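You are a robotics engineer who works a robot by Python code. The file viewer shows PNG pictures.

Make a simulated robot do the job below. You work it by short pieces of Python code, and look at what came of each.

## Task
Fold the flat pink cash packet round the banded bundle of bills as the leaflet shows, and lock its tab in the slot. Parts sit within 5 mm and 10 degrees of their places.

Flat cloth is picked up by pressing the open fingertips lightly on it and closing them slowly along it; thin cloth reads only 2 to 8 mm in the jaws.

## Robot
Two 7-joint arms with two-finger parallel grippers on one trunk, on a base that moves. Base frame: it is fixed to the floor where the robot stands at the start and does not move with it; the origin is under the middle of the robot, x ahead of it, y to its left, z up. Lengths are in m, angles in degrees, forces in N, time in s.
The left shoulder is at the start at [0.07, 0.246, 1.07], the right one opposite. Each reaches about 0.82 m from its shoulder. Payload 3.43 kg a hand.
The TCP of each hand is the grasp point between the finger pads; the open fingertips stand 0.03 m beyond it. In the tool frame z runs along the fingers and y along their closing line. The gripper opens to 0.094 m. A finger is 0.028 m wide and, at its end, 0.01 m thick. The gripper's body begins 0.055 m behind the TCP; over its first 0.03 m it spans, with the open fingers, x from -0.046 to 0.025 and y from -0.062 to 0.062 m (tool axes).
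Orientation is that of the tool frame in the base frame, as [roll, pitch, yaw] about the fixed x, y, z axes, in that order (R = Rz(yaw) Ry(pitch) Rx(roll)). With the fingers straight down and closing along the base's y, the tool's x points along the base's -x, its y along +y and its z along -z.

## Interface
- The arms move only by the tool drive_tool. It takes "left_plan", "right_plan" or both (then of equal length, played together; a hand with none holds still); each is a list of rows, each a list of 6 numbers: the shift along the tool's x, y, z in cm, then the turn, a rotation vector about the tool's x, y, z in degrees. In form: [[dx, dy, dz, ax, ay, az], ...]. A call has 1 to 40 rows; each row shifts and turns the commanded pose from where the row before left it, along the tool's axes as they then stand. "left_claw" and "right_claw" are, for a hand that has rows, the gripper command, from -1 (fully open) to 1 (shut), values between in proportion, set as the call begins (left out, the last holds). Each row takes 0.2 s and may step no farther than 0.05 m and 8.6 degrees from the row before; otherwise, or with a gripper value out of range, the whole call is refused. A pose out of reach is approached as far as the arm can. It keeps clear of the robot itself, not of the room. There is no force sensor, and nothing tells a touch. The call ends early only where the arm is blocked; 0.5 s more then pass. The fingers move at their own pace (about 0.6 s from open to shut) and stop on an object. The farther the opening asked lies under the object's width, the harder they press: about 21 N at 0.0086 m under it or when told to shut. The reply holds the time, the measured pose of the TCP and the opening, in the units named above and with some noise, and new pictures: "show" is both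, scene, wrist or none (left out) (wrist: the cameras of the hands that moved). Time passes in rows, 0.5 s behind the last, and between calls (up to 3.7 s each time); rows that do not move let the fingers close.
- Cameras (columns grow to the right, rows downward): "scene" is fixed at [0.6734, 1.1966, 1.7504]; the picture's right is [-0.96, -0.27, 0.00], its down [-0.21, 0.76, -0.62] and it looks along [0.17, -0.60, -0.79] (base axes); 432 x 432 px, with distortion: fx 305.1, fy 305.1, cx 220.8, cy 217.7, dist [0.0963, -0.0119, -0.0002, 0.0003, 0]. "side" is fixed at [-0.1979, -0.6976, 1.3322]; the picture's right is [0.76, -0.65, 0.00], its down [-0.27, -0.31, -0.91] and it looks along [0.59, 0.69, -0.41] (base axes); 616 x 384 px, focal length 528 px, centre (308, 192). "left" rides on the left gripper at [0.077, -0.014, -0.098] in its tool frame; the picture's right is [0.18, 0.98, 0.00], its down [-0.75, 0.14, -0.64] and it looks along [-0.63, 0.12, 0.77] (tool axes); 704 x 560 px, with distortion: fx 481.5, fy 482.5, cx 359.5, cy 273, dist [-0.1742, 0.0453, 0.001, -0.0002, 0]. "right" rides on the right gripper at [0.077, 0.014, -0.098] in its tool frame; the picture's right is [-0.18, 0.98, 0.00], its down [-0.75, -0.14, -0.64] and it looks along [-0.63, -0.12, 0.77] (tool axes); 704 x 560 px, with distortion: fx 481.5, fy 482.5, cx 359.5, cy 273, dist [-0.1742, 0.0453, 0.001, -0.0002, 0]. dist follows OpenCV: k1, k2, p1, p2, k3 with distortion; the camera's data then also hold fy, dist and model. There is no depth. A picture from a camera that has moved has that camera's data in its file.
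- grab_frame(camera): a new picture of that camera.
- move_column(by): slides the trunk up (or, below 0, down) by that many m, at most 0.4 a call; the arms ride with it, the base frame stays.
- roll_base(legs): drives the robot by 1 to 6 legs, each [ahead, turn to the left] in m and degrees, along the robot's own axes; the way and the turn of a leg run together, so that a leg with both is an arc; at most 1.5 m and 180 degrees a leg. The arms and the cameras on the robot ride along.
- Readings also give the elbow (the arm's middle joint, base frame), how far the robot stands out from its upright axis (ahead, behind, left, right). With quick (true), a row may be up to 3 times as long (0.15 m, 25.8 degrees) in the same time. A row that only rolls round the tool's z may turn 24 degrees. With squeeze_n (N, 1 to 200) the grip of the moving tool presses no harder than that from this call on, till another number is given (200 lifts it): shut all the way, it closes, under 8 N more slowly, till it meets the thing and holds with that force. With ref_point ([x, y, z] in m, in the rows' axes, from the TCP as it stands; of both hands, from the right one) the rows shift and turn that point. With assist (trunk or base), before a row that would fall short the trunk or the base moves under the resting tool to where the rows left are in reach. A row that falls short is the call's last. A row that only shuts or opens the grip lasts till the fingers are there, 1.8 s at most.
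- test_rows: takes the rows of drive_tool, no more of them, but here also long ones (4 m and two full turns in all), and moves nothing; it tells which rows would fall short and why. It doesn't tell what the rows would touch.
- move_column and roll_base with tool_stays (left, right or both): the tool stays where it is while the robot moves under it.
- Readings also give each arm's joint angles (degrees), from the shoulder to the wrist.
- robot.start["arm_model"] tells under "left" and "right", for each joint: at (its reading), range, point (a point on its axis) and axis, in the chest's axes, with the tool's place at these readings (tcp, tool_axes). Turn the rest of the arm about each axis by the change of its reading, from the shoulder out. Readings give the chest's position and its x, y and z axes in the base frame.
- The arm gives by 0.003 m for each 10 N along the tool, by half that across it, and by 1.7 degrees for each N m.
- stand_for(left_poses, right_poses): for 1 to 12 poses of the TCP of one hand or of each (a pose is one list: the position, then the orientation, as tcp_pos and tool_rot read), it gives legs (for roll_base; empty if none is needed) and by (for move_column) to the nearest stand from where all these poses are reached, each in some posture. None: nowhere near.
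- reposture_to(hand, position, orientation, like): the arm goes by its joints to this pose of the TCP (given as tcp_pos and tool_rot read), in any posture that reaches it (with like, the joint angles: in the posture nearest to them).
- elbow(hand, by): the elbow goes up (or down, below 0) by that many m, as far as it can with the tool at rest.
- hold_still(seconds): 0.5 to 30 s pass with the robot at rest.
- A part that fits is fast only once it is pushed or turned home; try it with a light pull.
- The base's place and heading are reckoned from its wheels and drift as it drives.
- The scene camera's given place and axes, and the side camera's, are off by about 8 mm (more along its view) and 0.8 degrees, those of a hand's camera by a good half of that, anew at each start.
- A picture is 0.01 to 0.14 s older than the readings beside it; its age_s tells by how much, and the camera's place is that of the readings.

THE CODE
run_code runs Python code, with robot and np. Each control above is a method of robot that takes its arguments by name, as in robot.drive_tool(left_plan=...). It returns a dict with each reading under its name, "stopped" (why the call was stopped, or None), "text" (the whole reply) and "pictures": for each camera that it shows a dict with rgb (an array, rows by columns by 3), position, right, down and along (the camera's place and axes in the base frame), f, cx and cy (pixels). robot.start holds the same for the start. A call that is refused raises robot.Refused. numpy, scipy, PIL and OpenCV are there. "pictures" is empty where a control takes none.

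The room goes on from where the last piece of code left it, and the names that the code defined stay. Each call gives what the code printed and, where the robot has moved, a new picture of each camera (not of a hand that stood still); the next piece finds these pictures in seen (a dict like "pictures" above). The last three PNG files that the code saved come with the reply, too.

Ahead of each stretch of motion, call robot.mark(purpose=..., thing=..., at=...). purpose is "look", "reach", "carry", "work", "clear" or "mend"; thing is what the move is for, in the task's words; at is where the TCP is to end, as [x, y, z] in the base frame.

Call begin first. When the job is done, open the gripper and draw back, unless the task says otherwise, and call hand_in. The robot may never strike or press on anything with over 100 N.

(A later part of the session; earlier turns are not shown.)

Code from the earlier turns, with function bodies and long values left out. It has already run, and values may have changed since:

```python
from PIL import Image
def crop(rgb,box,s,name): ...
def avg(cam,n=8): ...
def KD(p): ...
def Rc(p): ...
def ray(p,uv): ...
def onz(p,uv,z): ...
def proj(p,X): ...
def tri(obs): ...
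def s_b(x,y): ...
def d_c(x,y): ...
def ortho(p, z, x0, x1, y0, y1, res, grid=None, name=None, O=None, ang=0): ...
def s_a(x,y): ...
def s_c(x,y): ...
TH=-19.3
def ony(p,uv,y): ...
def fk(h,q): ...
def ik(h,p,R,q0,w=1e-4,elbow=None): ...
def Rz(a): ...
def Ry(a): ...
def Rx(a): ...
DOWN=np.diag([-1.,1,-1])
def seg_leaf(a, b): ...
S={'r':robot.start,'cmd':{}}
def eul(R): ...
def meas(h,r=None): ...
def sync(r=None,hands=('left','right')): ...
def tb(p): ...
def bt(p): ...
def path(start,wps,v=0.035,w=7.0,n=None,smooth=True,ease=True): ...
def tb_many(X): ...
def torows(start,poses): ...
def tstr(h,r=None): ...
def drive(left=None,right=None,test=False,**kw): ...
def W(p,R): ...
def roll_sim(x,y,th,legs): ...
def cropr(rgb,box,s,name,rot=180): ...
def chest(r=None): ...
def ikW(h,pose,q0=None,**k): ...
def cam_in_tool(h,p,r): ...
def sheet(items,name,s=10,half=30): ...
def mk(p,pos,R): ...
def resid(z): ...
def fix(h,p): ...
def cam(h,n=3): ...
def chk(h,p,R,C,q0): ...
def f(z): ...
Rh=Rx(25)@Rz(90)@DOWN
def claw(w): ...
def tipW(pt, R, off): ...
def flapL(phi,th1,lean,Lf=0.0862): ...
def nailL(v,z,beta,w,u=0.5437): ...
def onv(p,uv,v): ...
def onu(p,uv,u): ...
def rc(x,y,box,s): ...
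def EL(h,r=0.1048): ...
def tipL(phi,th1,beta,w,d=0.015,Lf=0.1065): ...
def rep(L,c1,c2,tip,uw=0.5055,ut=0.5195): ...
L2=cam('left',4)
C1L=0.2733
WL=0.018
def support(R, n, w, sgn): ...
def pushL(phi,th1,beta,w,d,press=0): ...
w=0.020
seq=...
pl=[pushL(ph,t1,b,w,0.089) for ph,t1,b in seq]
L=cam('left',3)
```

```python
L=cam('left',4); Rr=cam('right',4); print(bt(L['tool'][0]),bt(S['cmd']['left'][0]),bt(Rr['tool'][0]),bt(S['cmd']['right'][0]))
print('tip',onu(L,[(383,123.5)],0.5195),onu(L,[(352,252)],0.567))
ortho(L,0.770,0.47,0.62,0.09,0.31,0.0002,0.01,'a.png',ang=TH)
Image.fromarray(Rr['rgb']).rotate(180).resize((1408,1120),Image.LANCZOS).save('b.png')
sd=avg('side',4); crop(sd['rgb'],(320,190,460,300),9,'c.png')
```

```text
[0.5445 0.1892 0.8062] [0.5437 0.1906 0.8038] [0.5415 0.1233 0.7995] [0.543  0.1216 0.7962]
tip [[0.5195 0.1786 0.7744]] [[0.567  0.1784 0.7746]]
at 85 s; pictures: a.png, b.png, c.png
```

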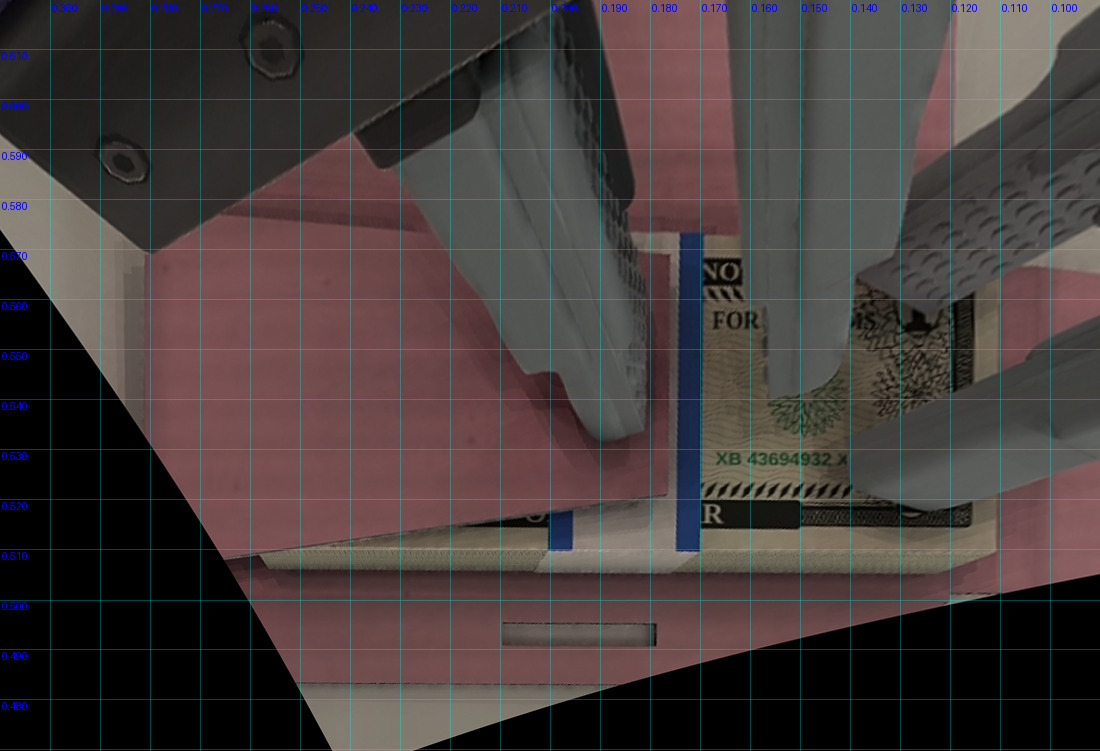

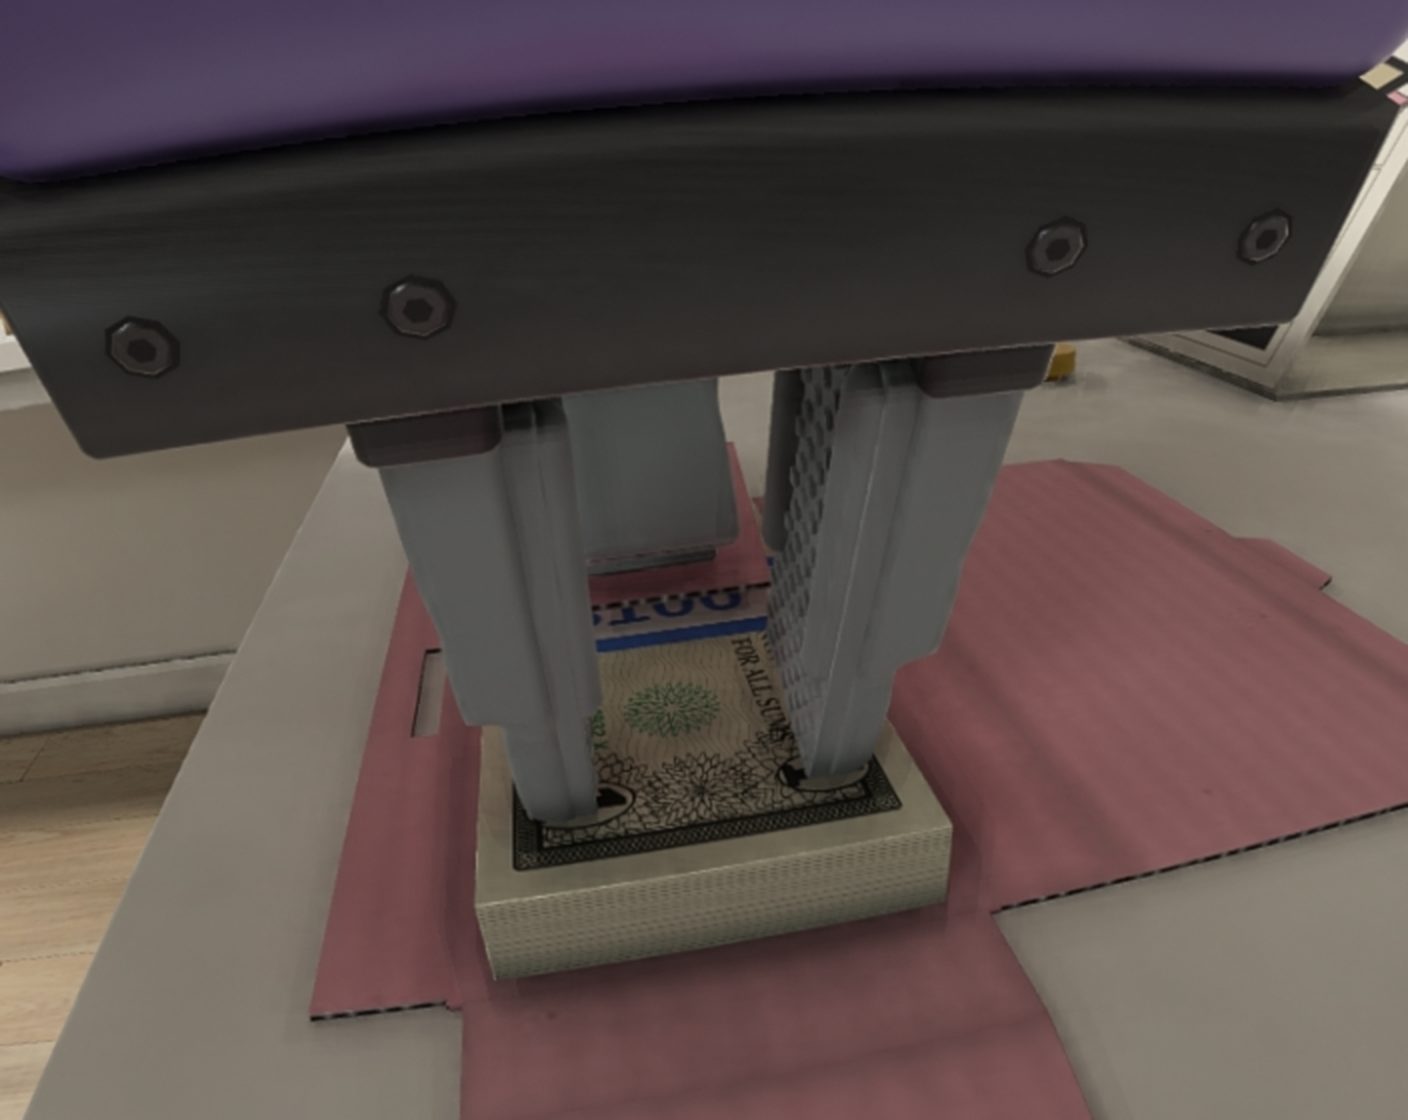

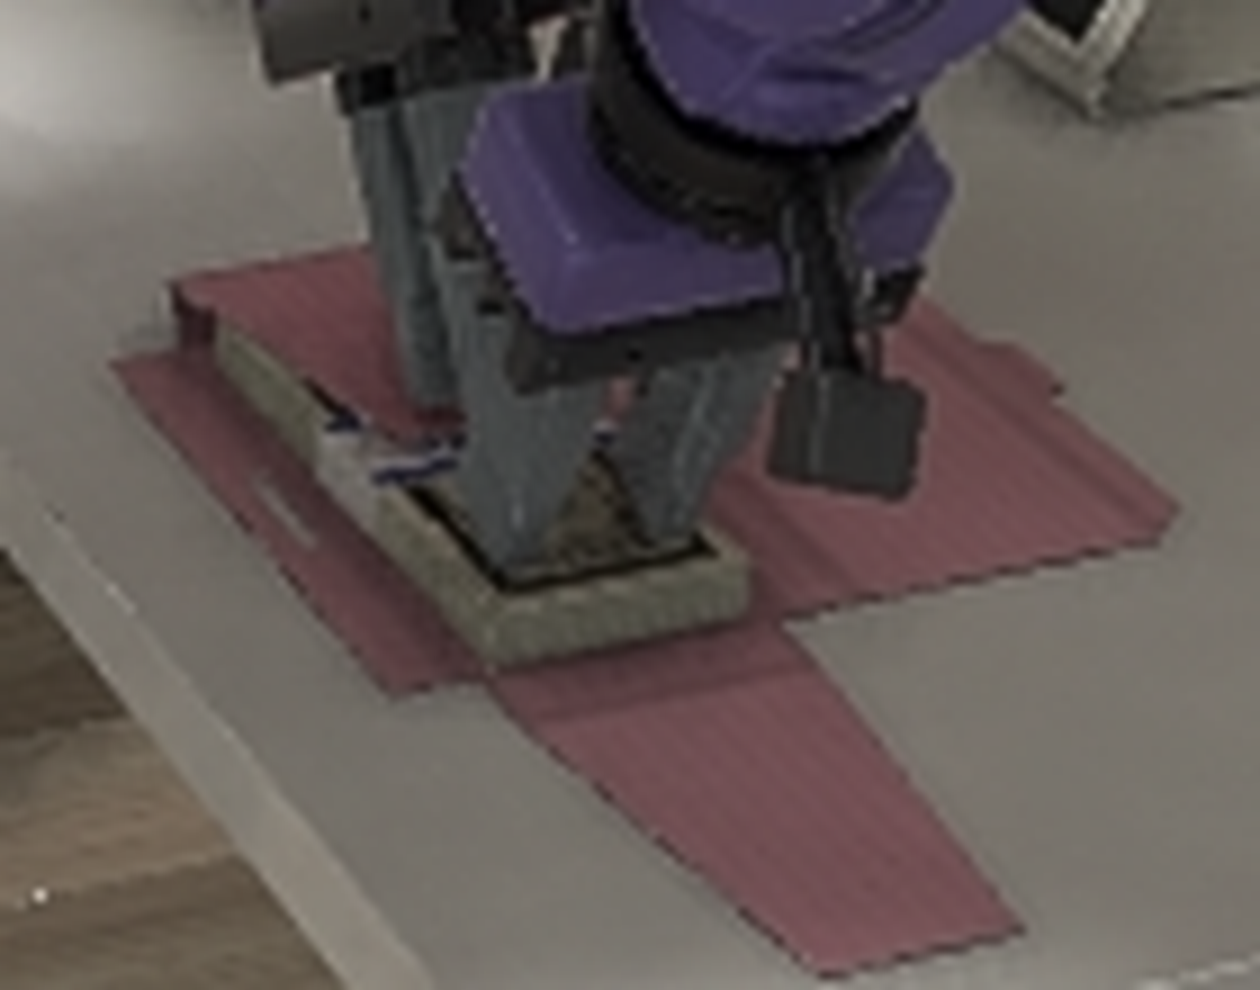

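```python
w=0.026
def EposeL(v,z,b,w=0.026): return tipW([0.5437,v,z],Rx(-b)@DOWN,[0,w/2,0.03])
robot.mark(purpose='work',thing='left wall of the cash packet',at=[float(x) for x in EposeL(0.27,0.7635,14.5)[0]])
pl=path(S['cmd']['left'],[EposeL(0.235,0.775,25),EposeL(0.283,0.773,16),EposeL(0.291,0.7645,14.5)],v=0.02,w=5)
pl+=[EposeL(v,0.7635,14.5) for v in(0.286,0.280,0.275,0.2715,0.270)]
r=drive(left=pl,left_claw=claw(w))
L=cam('left',3); Rr=cam('right',3); print(bt(L['tool'][0]),bt(S['cmd']['left'][0]))
cropr(L['rgb'],(100,20,480,280),3.5,'a.png',rot=180)
sd=avg('side',4); crop(sd['rgb'],(320,190,460,300),9,'c.png')
```

```text
left: T[0.5454 0.2622 0.8017] err_mm[ 1.6913 -2.7307  5.9006] rot_err[ 0.3    -0.1     0.0003] w=0.0255 q=[81.8, 38.8, 63.5, 113.0, -91.3, -58.5, 94.4] elbowT[0.4689 0.5971 1.1408]
t 88.0 rows 12 stopped None chest [0.213, 0.1267, 1.1892]
[0.5451 0.2641 0.7999] [0.5437 0.2649 0.7958]
at 88 s; pictures: scene, left, side, a.png, c.png
```

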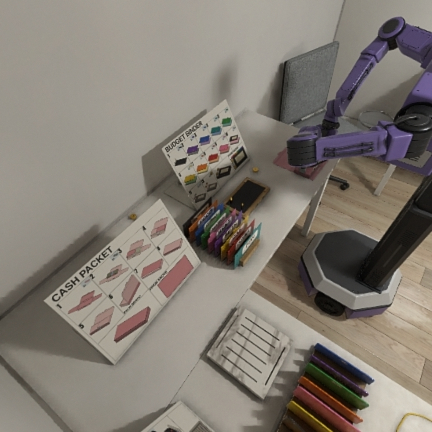

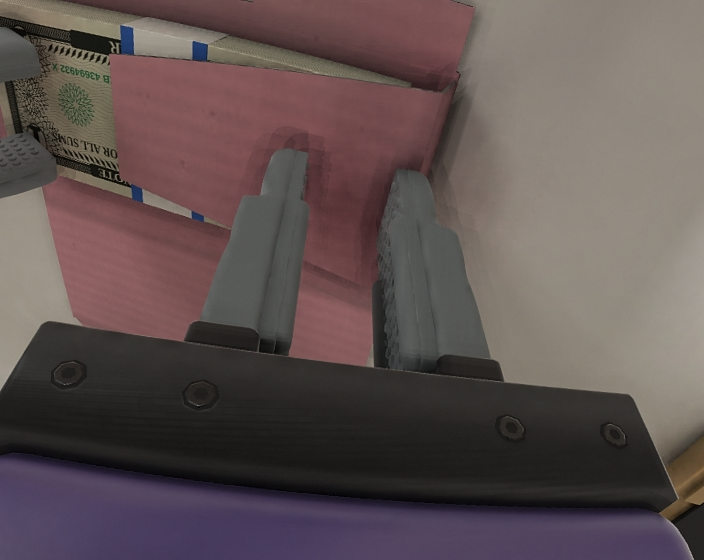

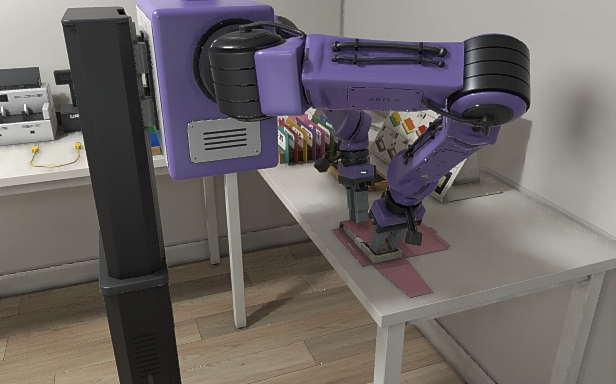

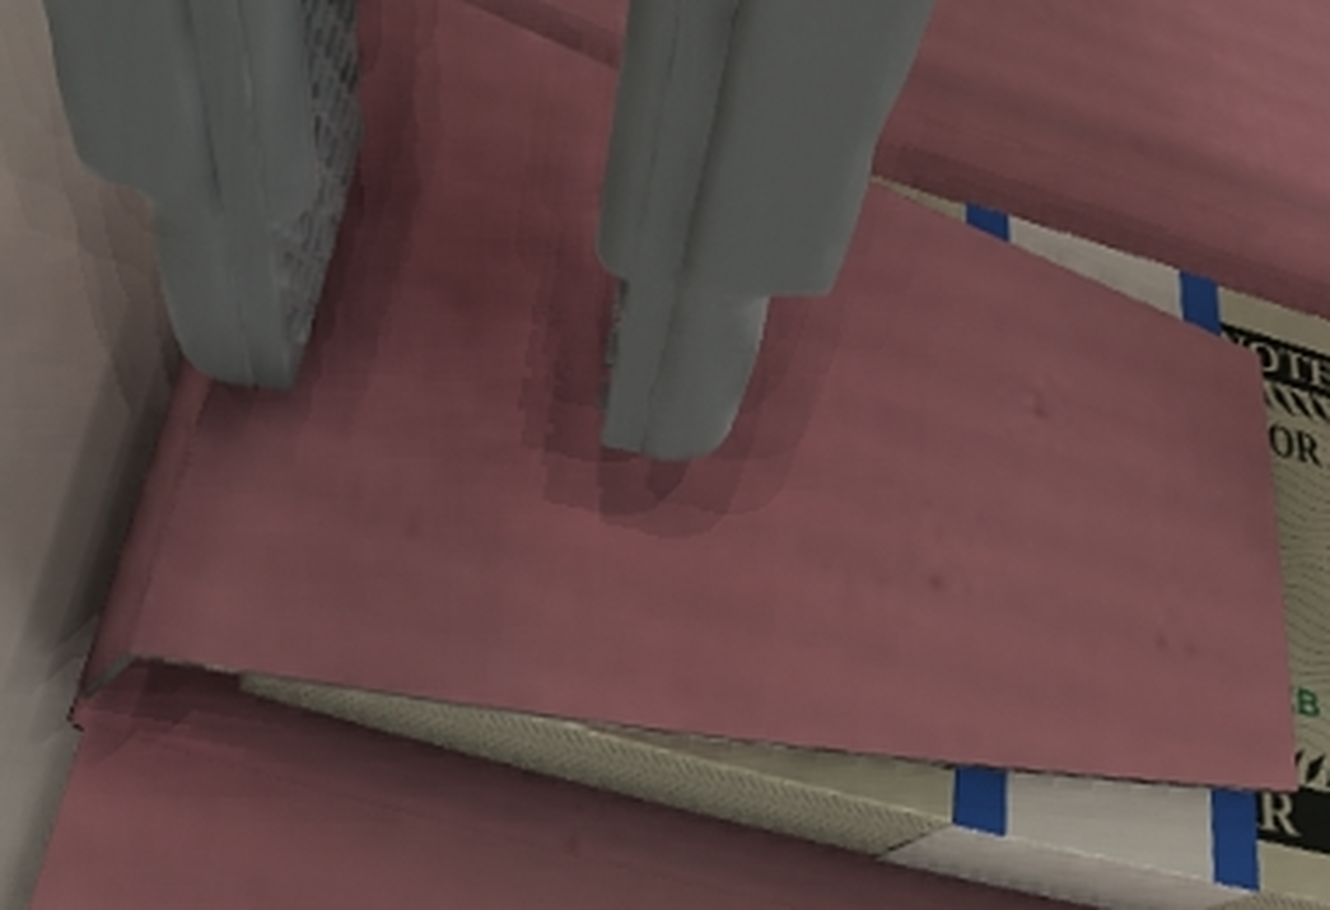

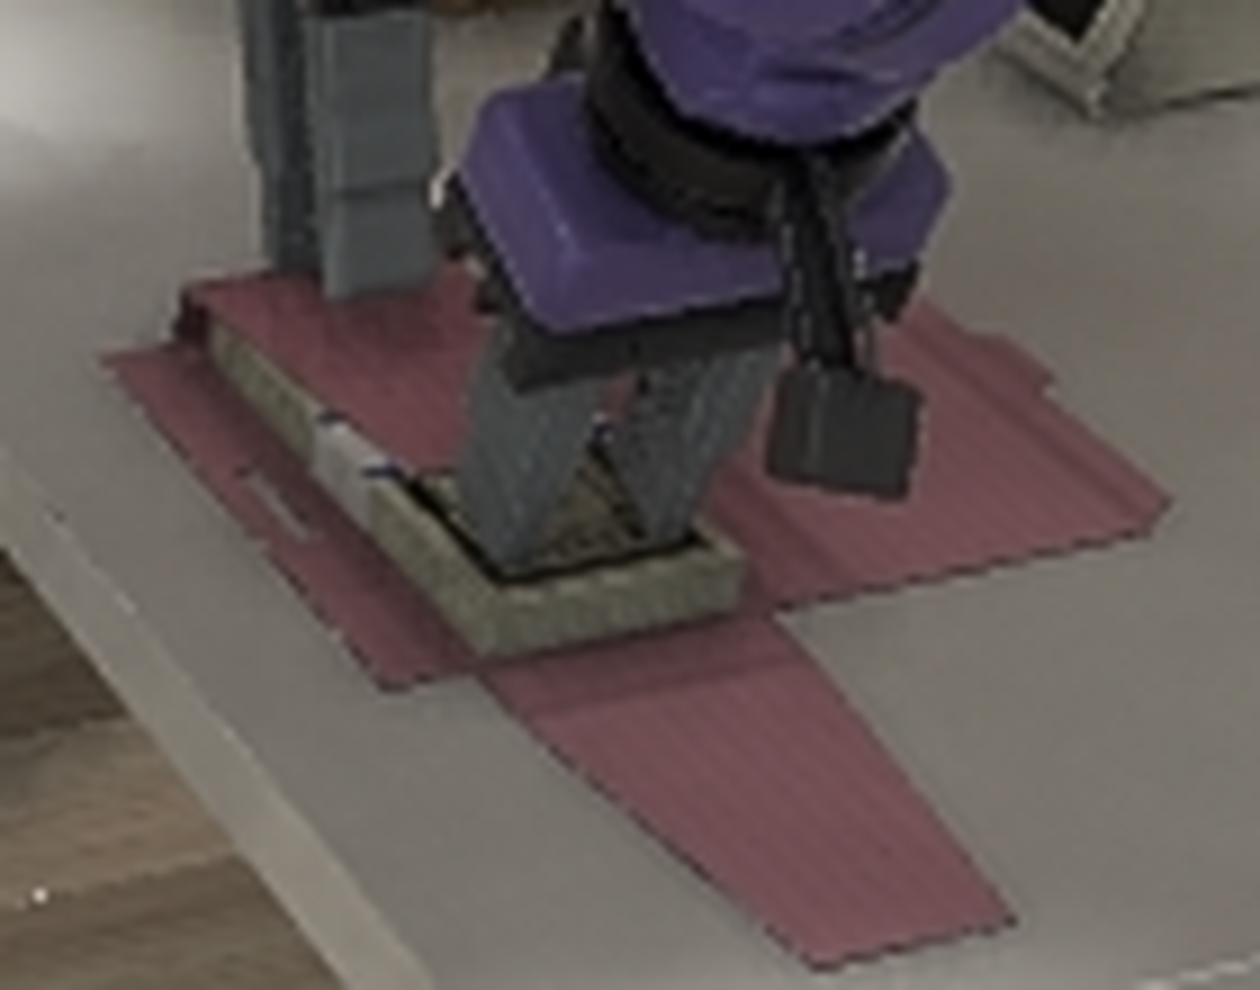

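```python
L=cam('left',4); Rr=cam('right',4); print(bt(L['tool'][0]),bt(S['cmd']['left'][0]),bt(Rr['tool'][0]),bt(S['cmd']['right'][0]))
ortho(L,0.768,0.47,0.62,0.10,0.31,0.00018,0.01,'a.png',ang=TH)
ortho(L,0.751,0.47,0.62,0.10,0.31,0.00018,0.01,'b.png',ang=TH)
ortho(Rr,0.751,0.47,0.72,0.05,0.29,0.00022,0.01,'c.png',ang=TH)
```

```text
[0.5451 0.2641 0.7999] [0.5437 0.2649 0.7958] [0.5414 0.1236 0.7998] [0.543  0.1216 0.7962]
at 88 s; pictures: a.png, b.png, c.png
```

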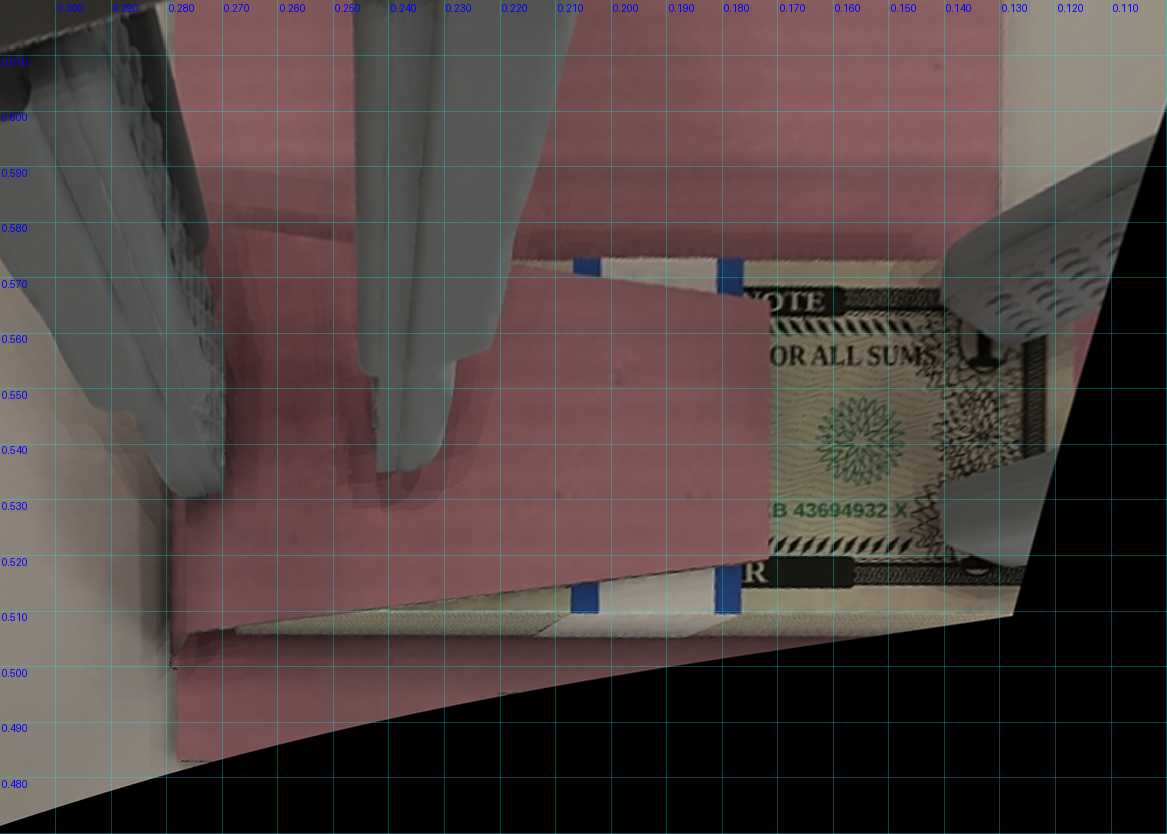

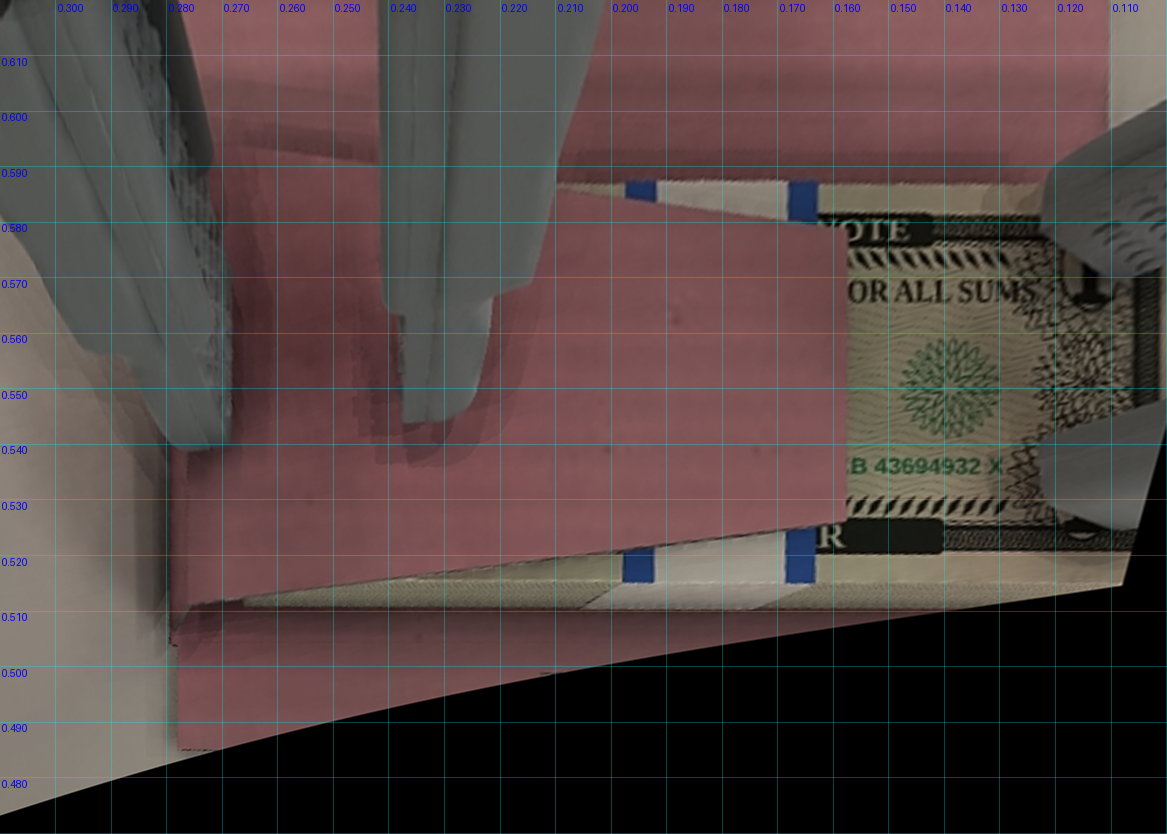

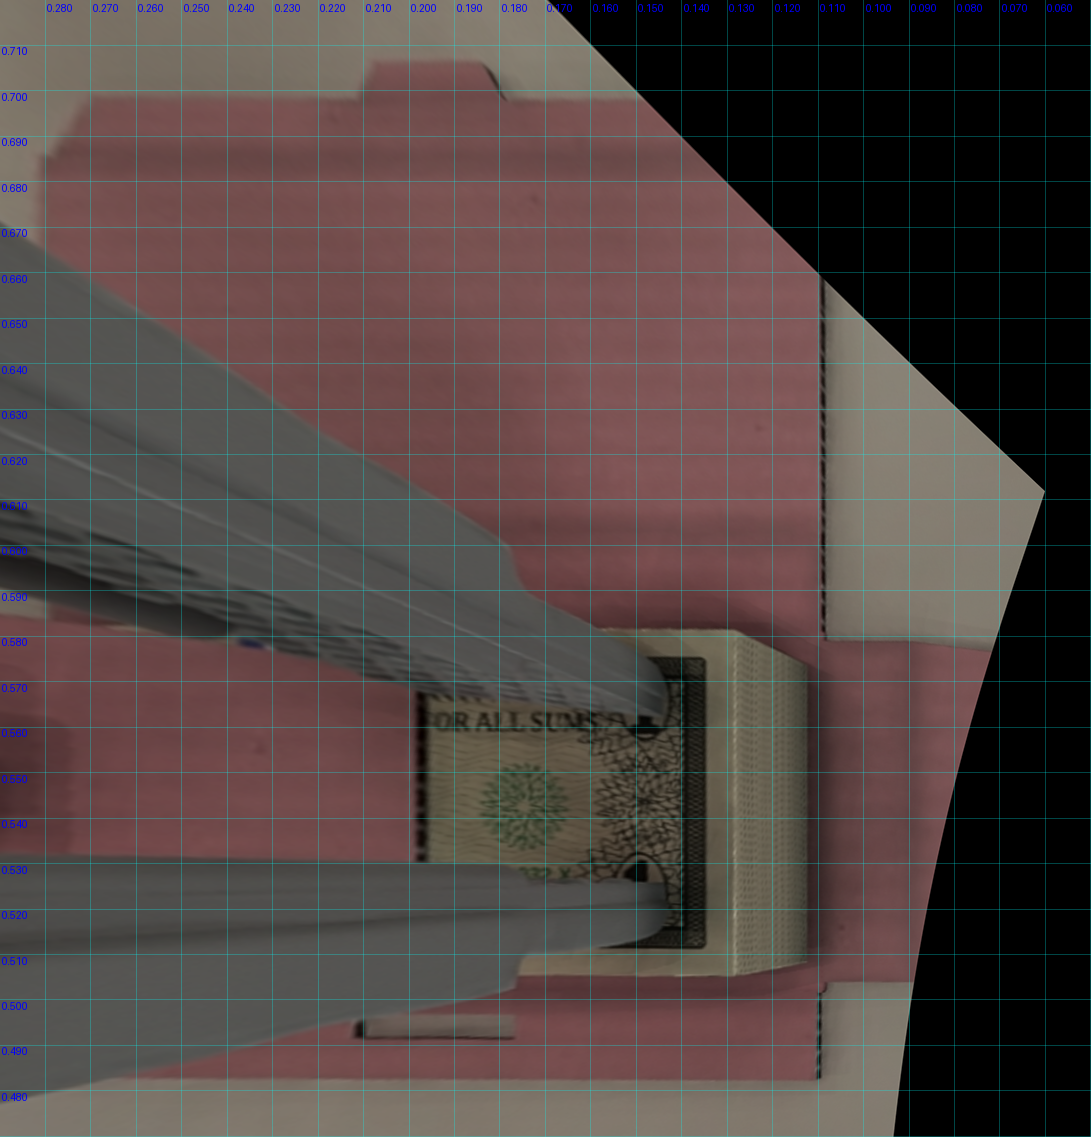

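```python
robot.mark(purpose='mend',thing='banded bundle of bills',at=[float(x) for x in S['cmd']['right'][0]+tb([0,0.005,0])])
c=S['cmd']['right']
r=drive(right=[(c[0]+tb([0,d,0.0004]),c[1]) for d in(0.0015,0.0035,0.005)])
Rr=cam('right',4); L=cam('left',3)
ortho(Rr,0.751,0.47,0.62,0.07,0.22,0.00015,0.01,'c.png',ang=TH)
ortho(L,0.768,0.47,0.62,0.10,0.31,0.00018,0.01,'a.png',ang=TH)
```

```text
right: T[0.543  0.1237 0.7994] err_mm[ 0.0227 -2.8263  2.8054] rot_err[-0.1    -0.1813 -0.0844] w=0.0298 q=[95.4, 34.1, 45.2, 113.3, -90.3, -29.7, -5.2] elbowT[ 0.4815 -0.2002  1.1939]
t 89.0 rows 3 stopped None chest [0.213, 0.1279, 1.1891]
at 89 s; pictures: scene, right, side, c.png, a.png
```

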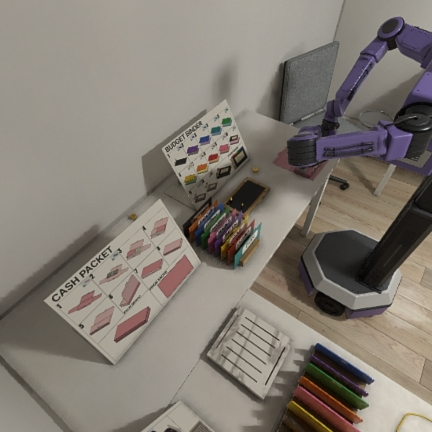

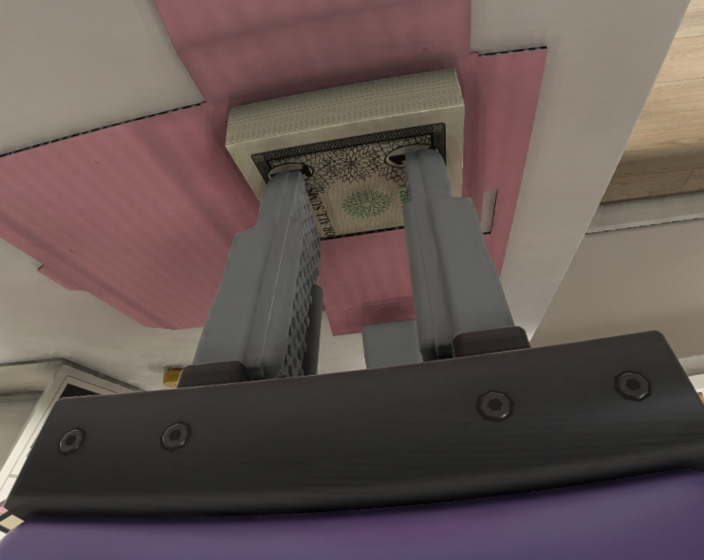

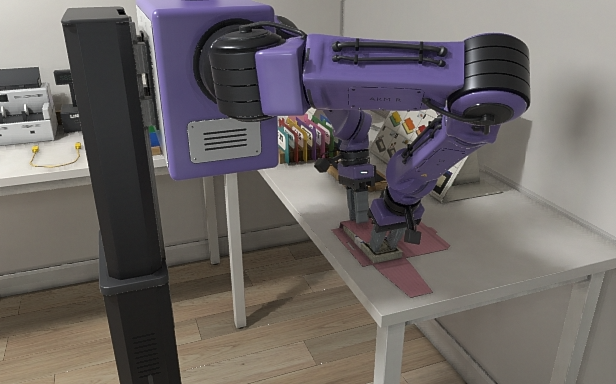

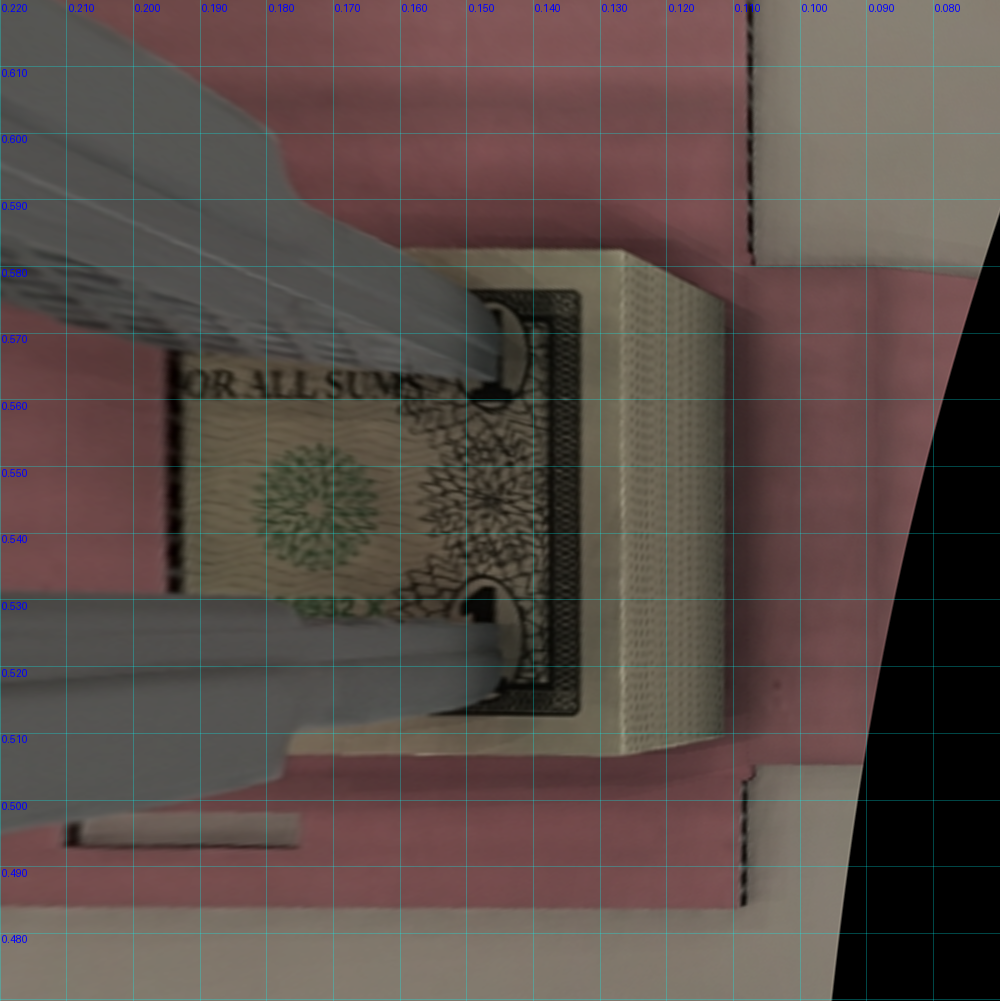

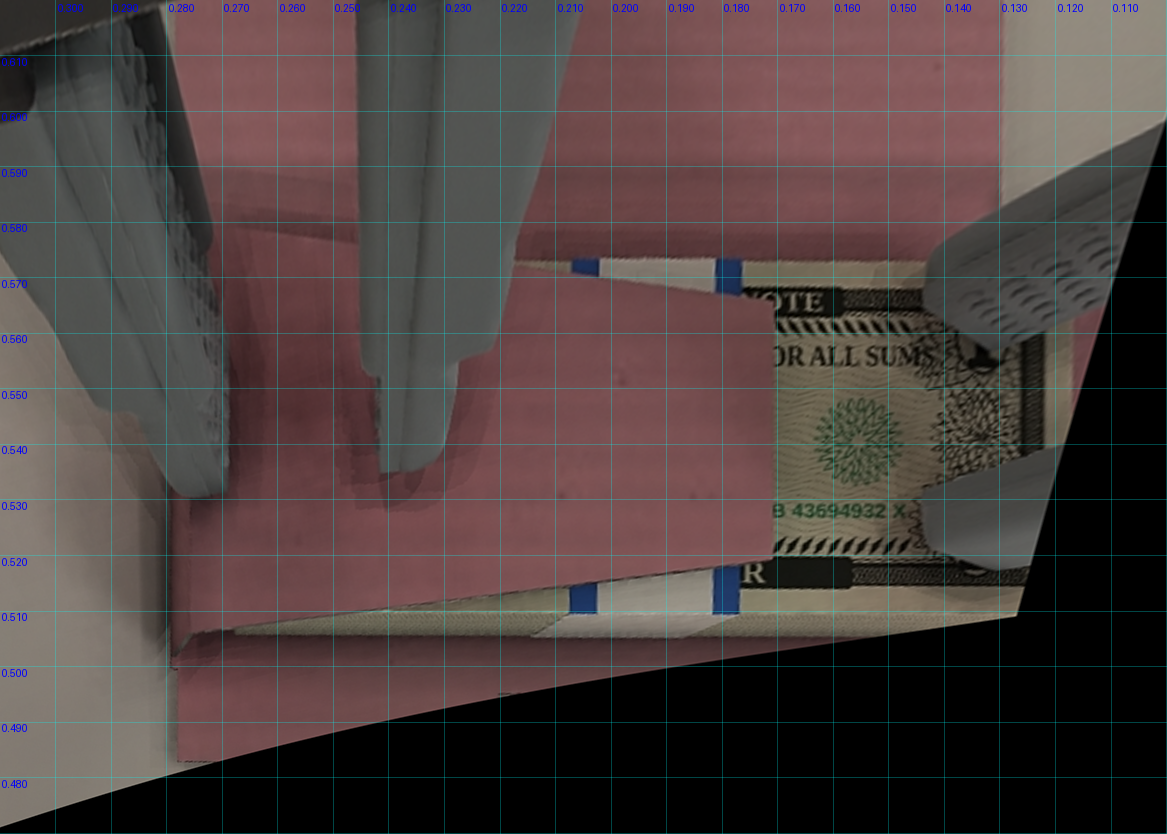

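```python
R10=Rx(10)@Rz(90)@DOWN
def fw(v,z,R=R10): return tipW([0.543,v,z],R,[-0.0135,0,0.03])
robot.mark(purpose='mend',thing='banded bundle of bills',at=[float(x) for x in fw(0.116,0.758)[0]])
pr=path(S['cmd']['right'],[fw(0.146,0.784,Rh),fw(0.108,0.776,Rx(14)@Rz(90)@DOWN),fw(0.104,0.760)],v=0.018,w=6)
pr+=[fw(v,0.7585) for v in(0.107,0.111,0.114,0.1162)]
r=drive(right=pr)
Rr=cam('right',4); L=cam('left',3); print(bt(Rr['tool'][0]),bt(S['cmd']['right'][0]))
ortho(Rr,0.751,0.47,0.62,0.07,0.22,0.00015,0.01,'c.png',ang=TH)
ortho(L,0.768,0.47,0.62,0.10,0.31,0.00018,0.01,'a.png',ang=TH)
```

```text
right: T[0.5426 0.0953 0.7861] err_mm[-0.4018 -2.4038  0.4   ] rot_err[-0.0003 -0.2954 -0.1521] w=0.0301 q=[100.1, 26.8, 41.0, 112.7, -88.1, -41.7, 5.9] elbowT[ 0.4978 -0.1681  1.2092]
t 91.3 rows 9 stopped None chest [0.2118, 0.1266, 1.1865]
[0.5429 0.0978 0.7872] [0.543  0.0977 0.7857]
at 91 s; pictures: scene, right, side, c.png, a.png
```

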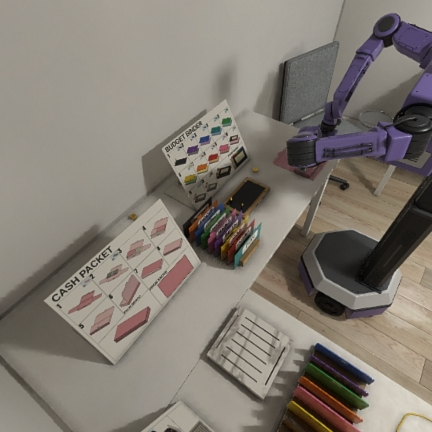

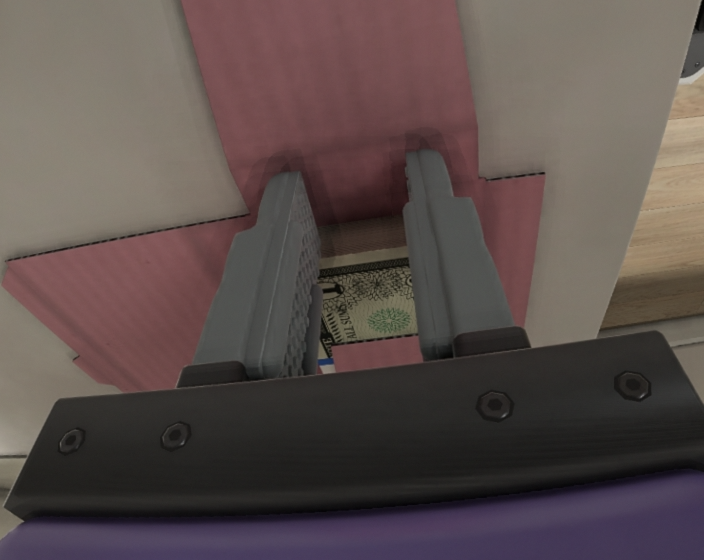

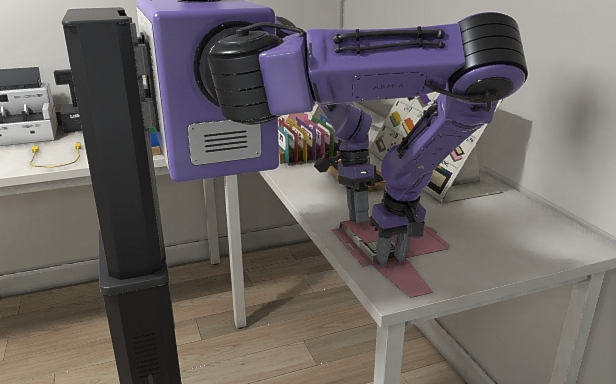

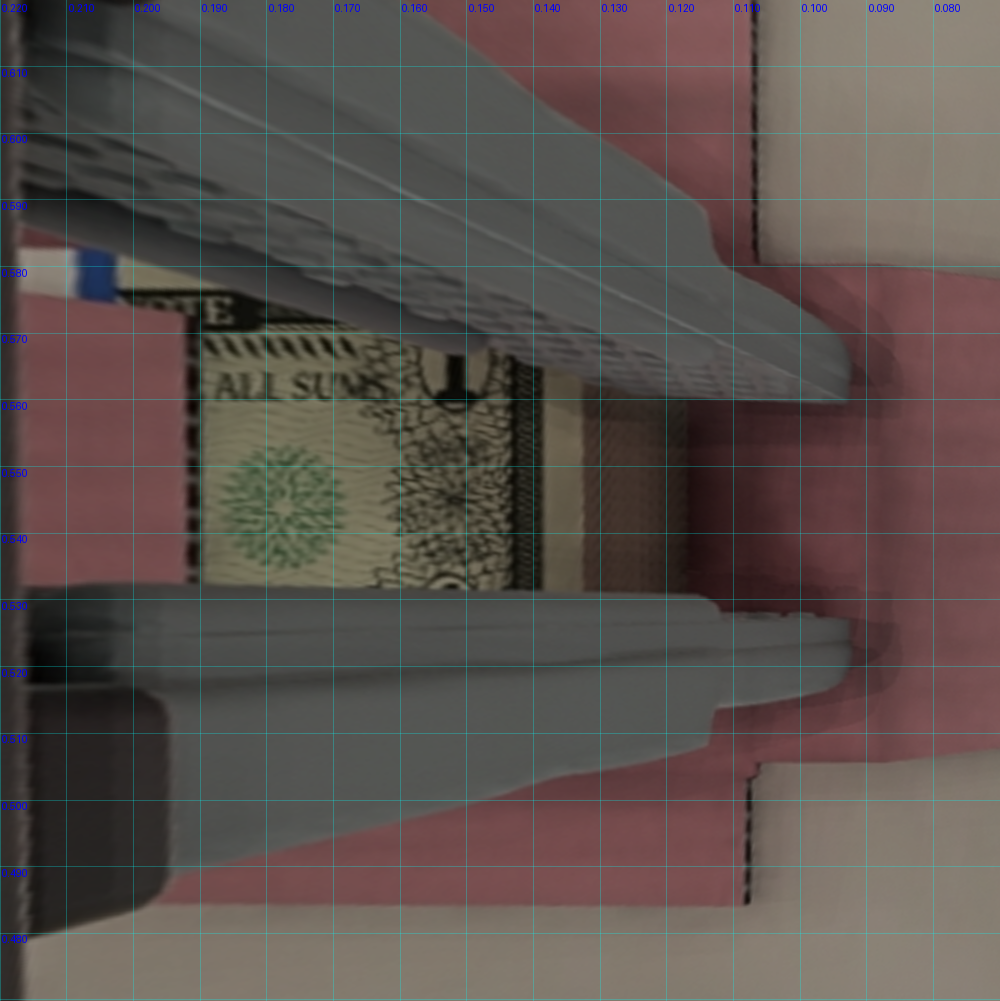

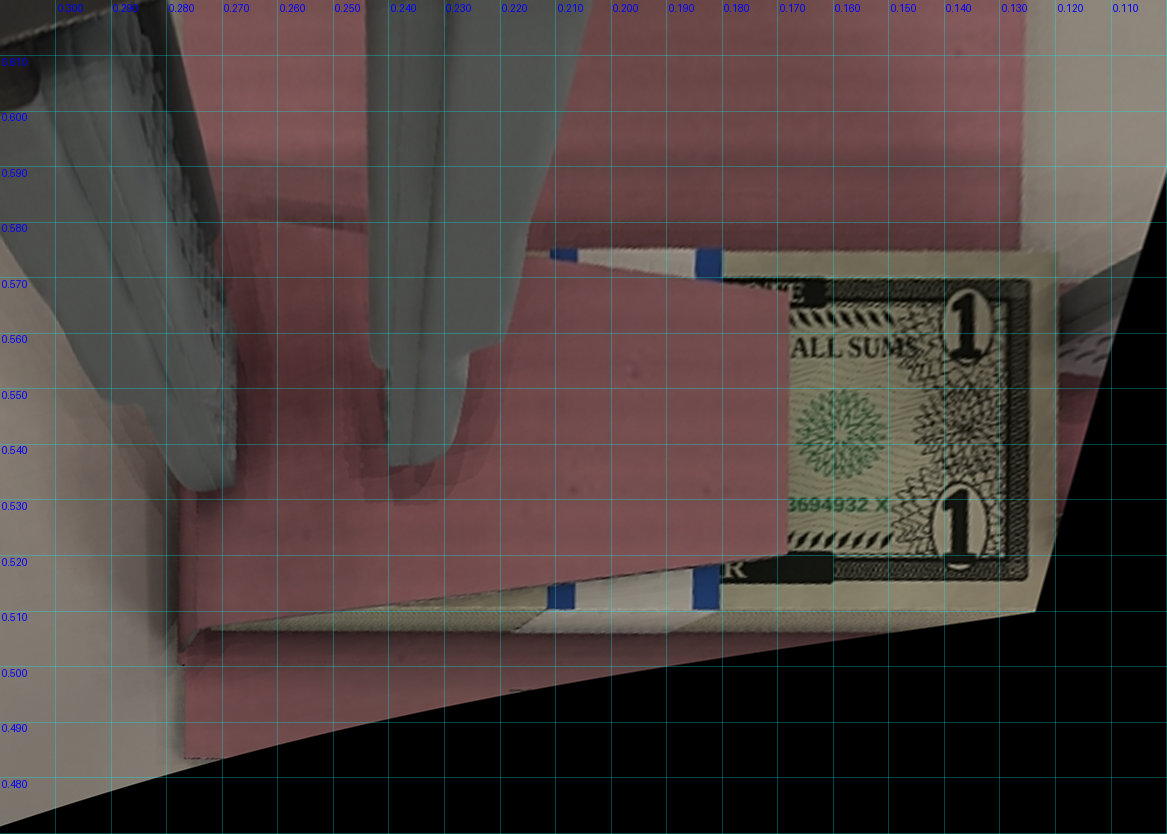

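```python
def nailR(v,z,beta,w,u=0.543,pitch=0.0):
    return tipW([u,v,z],Rx(beta)@Ry(pitch)@DOWN,[0,-w/2,0.03])
robot.mark(purpose='reach',thing='right flap of the cash packet',at=[float(x) for x in nailR(-0.022,0.748,1.5,0.06)[0]])
pr=path(S['cmd']['right'],[W([0.543,0.075,0.797],Rx(8)@Rz(78)@DOWN),nailR(-0.024,0.762,1.5,0.060,pitch=1.5)],v=0.03,w=8)
drive(right=pr,test=True)
r=drive(right=pr,right_claw=claw(0.060))
Rr=cam('right',4); print(bt(Rr['tool'][0]),bt(S['cmd']['right'][0]))
ortho(Rr,0.751,0.48,0.61,-0.06,0.13,0.00016,0.01,'c.png',ang=TH)
```

```text
every row is in reach
right: T[0.5428 0.0035 0.7941] err_mm[-1.0343 -1.7219  1.3352] rot_err[0.0995 0.0006 0.0581] w=0.0601 q=[108.2, 32.8, 30.7, 115.9, -82.9, -44.6, 87.5] elbowT[ 0.4782 -0.2028  1.2444]
t 94.4 rows 13 stopped None chest [0.2124, 0.1255, 1.189]
[0.5419 0.0052 0.7926] [0.5438 0.0052 0.7928]
at 94 s; pictures: scene, right, side, c.png
```

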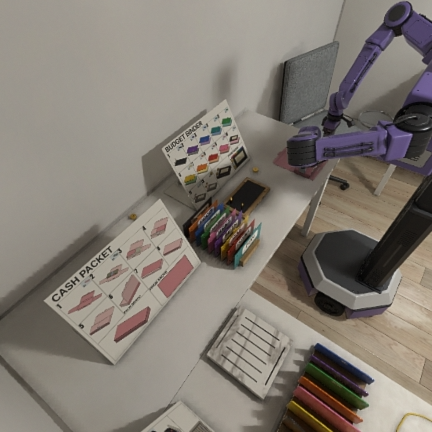

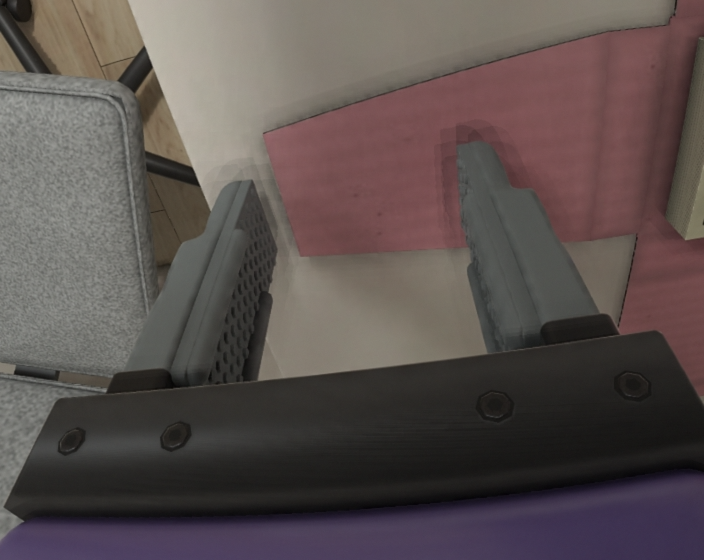

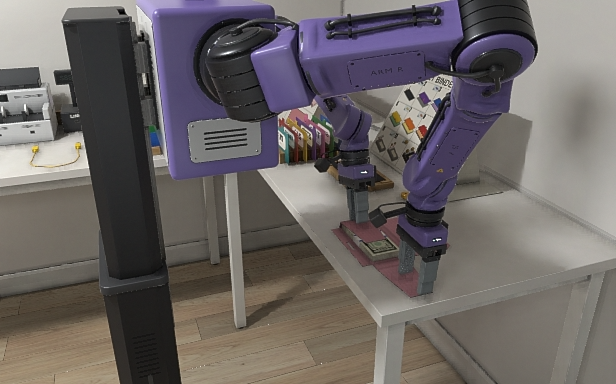

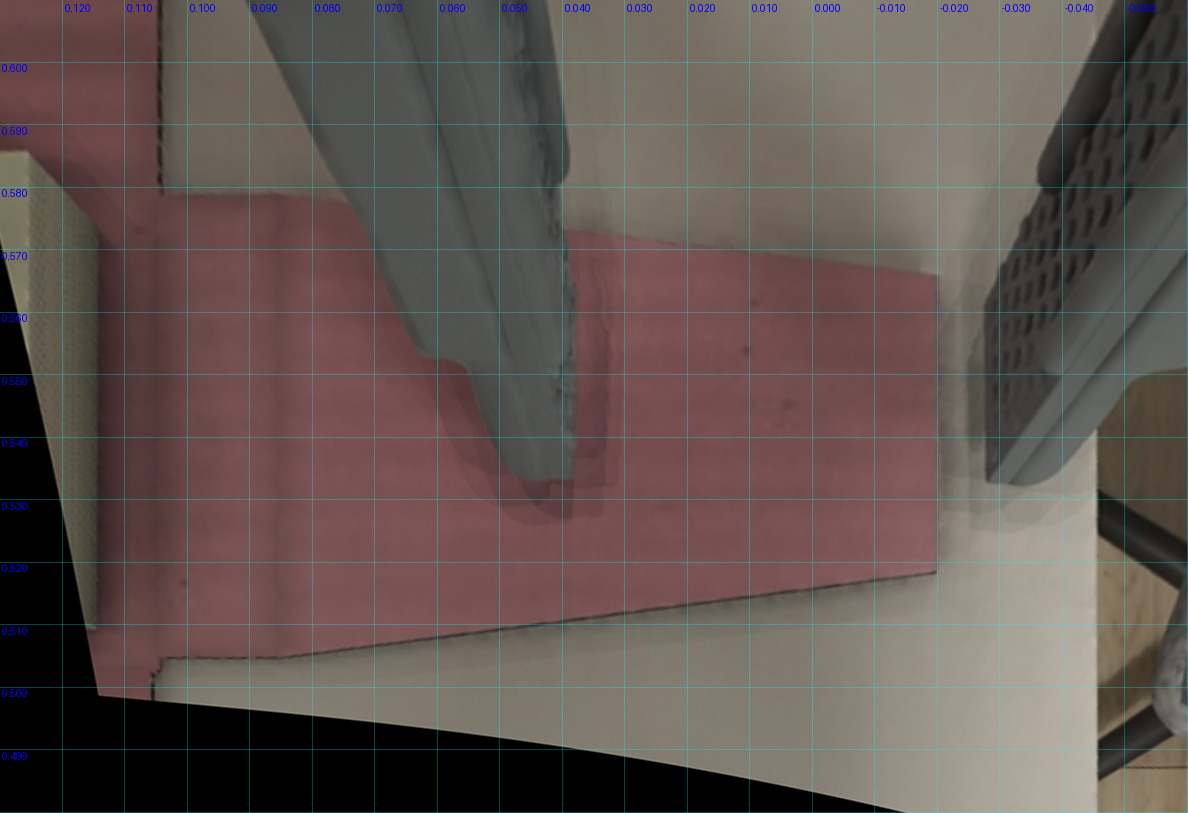

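```python
r=drive(right=path(S['cmd']['right'],[nailR(-0.0238,0.752,1.5,0.06,pitch=1.5),nailR(-0.0238,0.7480,1.5,0.06,pitch=1.5)],v=0.008))
Rr0=cam('right',1); print(bt(Rr0['tool'][0]),bt(S['cmd']['right'][0]))
r=drive(right=[S['cmd']['right']],right_claw=1.0,squeeze_n=4)
Rr=cam('right',2); print(bt(Rr['tool'][0]))
cropr(Rr['rgb'],(210,120,330,290),6,'a.png',rot=0)
```

```text
right: T[0.5432 0.0036 0.7815] err_mm[-0.5624 -1.7567  2.7352] rot_err[-0.2    -0.1999  0.1656] w=0.0601 q=[106.1, 32.1, 31.0, 114.4, -84.4, -44.1, 88.1] elbowT[ 0.4798 -0.1965  1.2328]
t 95.2 rows 3 stopped None chest [0.2129, 0.1268, 1.1883]
[0.5416 0.005  0.7819] [0.5438 0.0054 0.7788]
right: T[0.5432 0.0033 0.7796] err_mm[-0.5576 -2.0729  0.8352] rot_err[-0.3    -0.3998  0.0675] w=0.0508 q=[106.3, 32.0, 30.7, 114.7, -85.4, -43.9, 89.0] elbowT[ 0.4798 -0.1965  1.2328]
t 100.5 rows 1 stopped None chest [0.2129, 0.1264, 1.1881]
[0.5424 0.0052 0.7809]
at 101 s; pictures: scene, right, side, a.png
```

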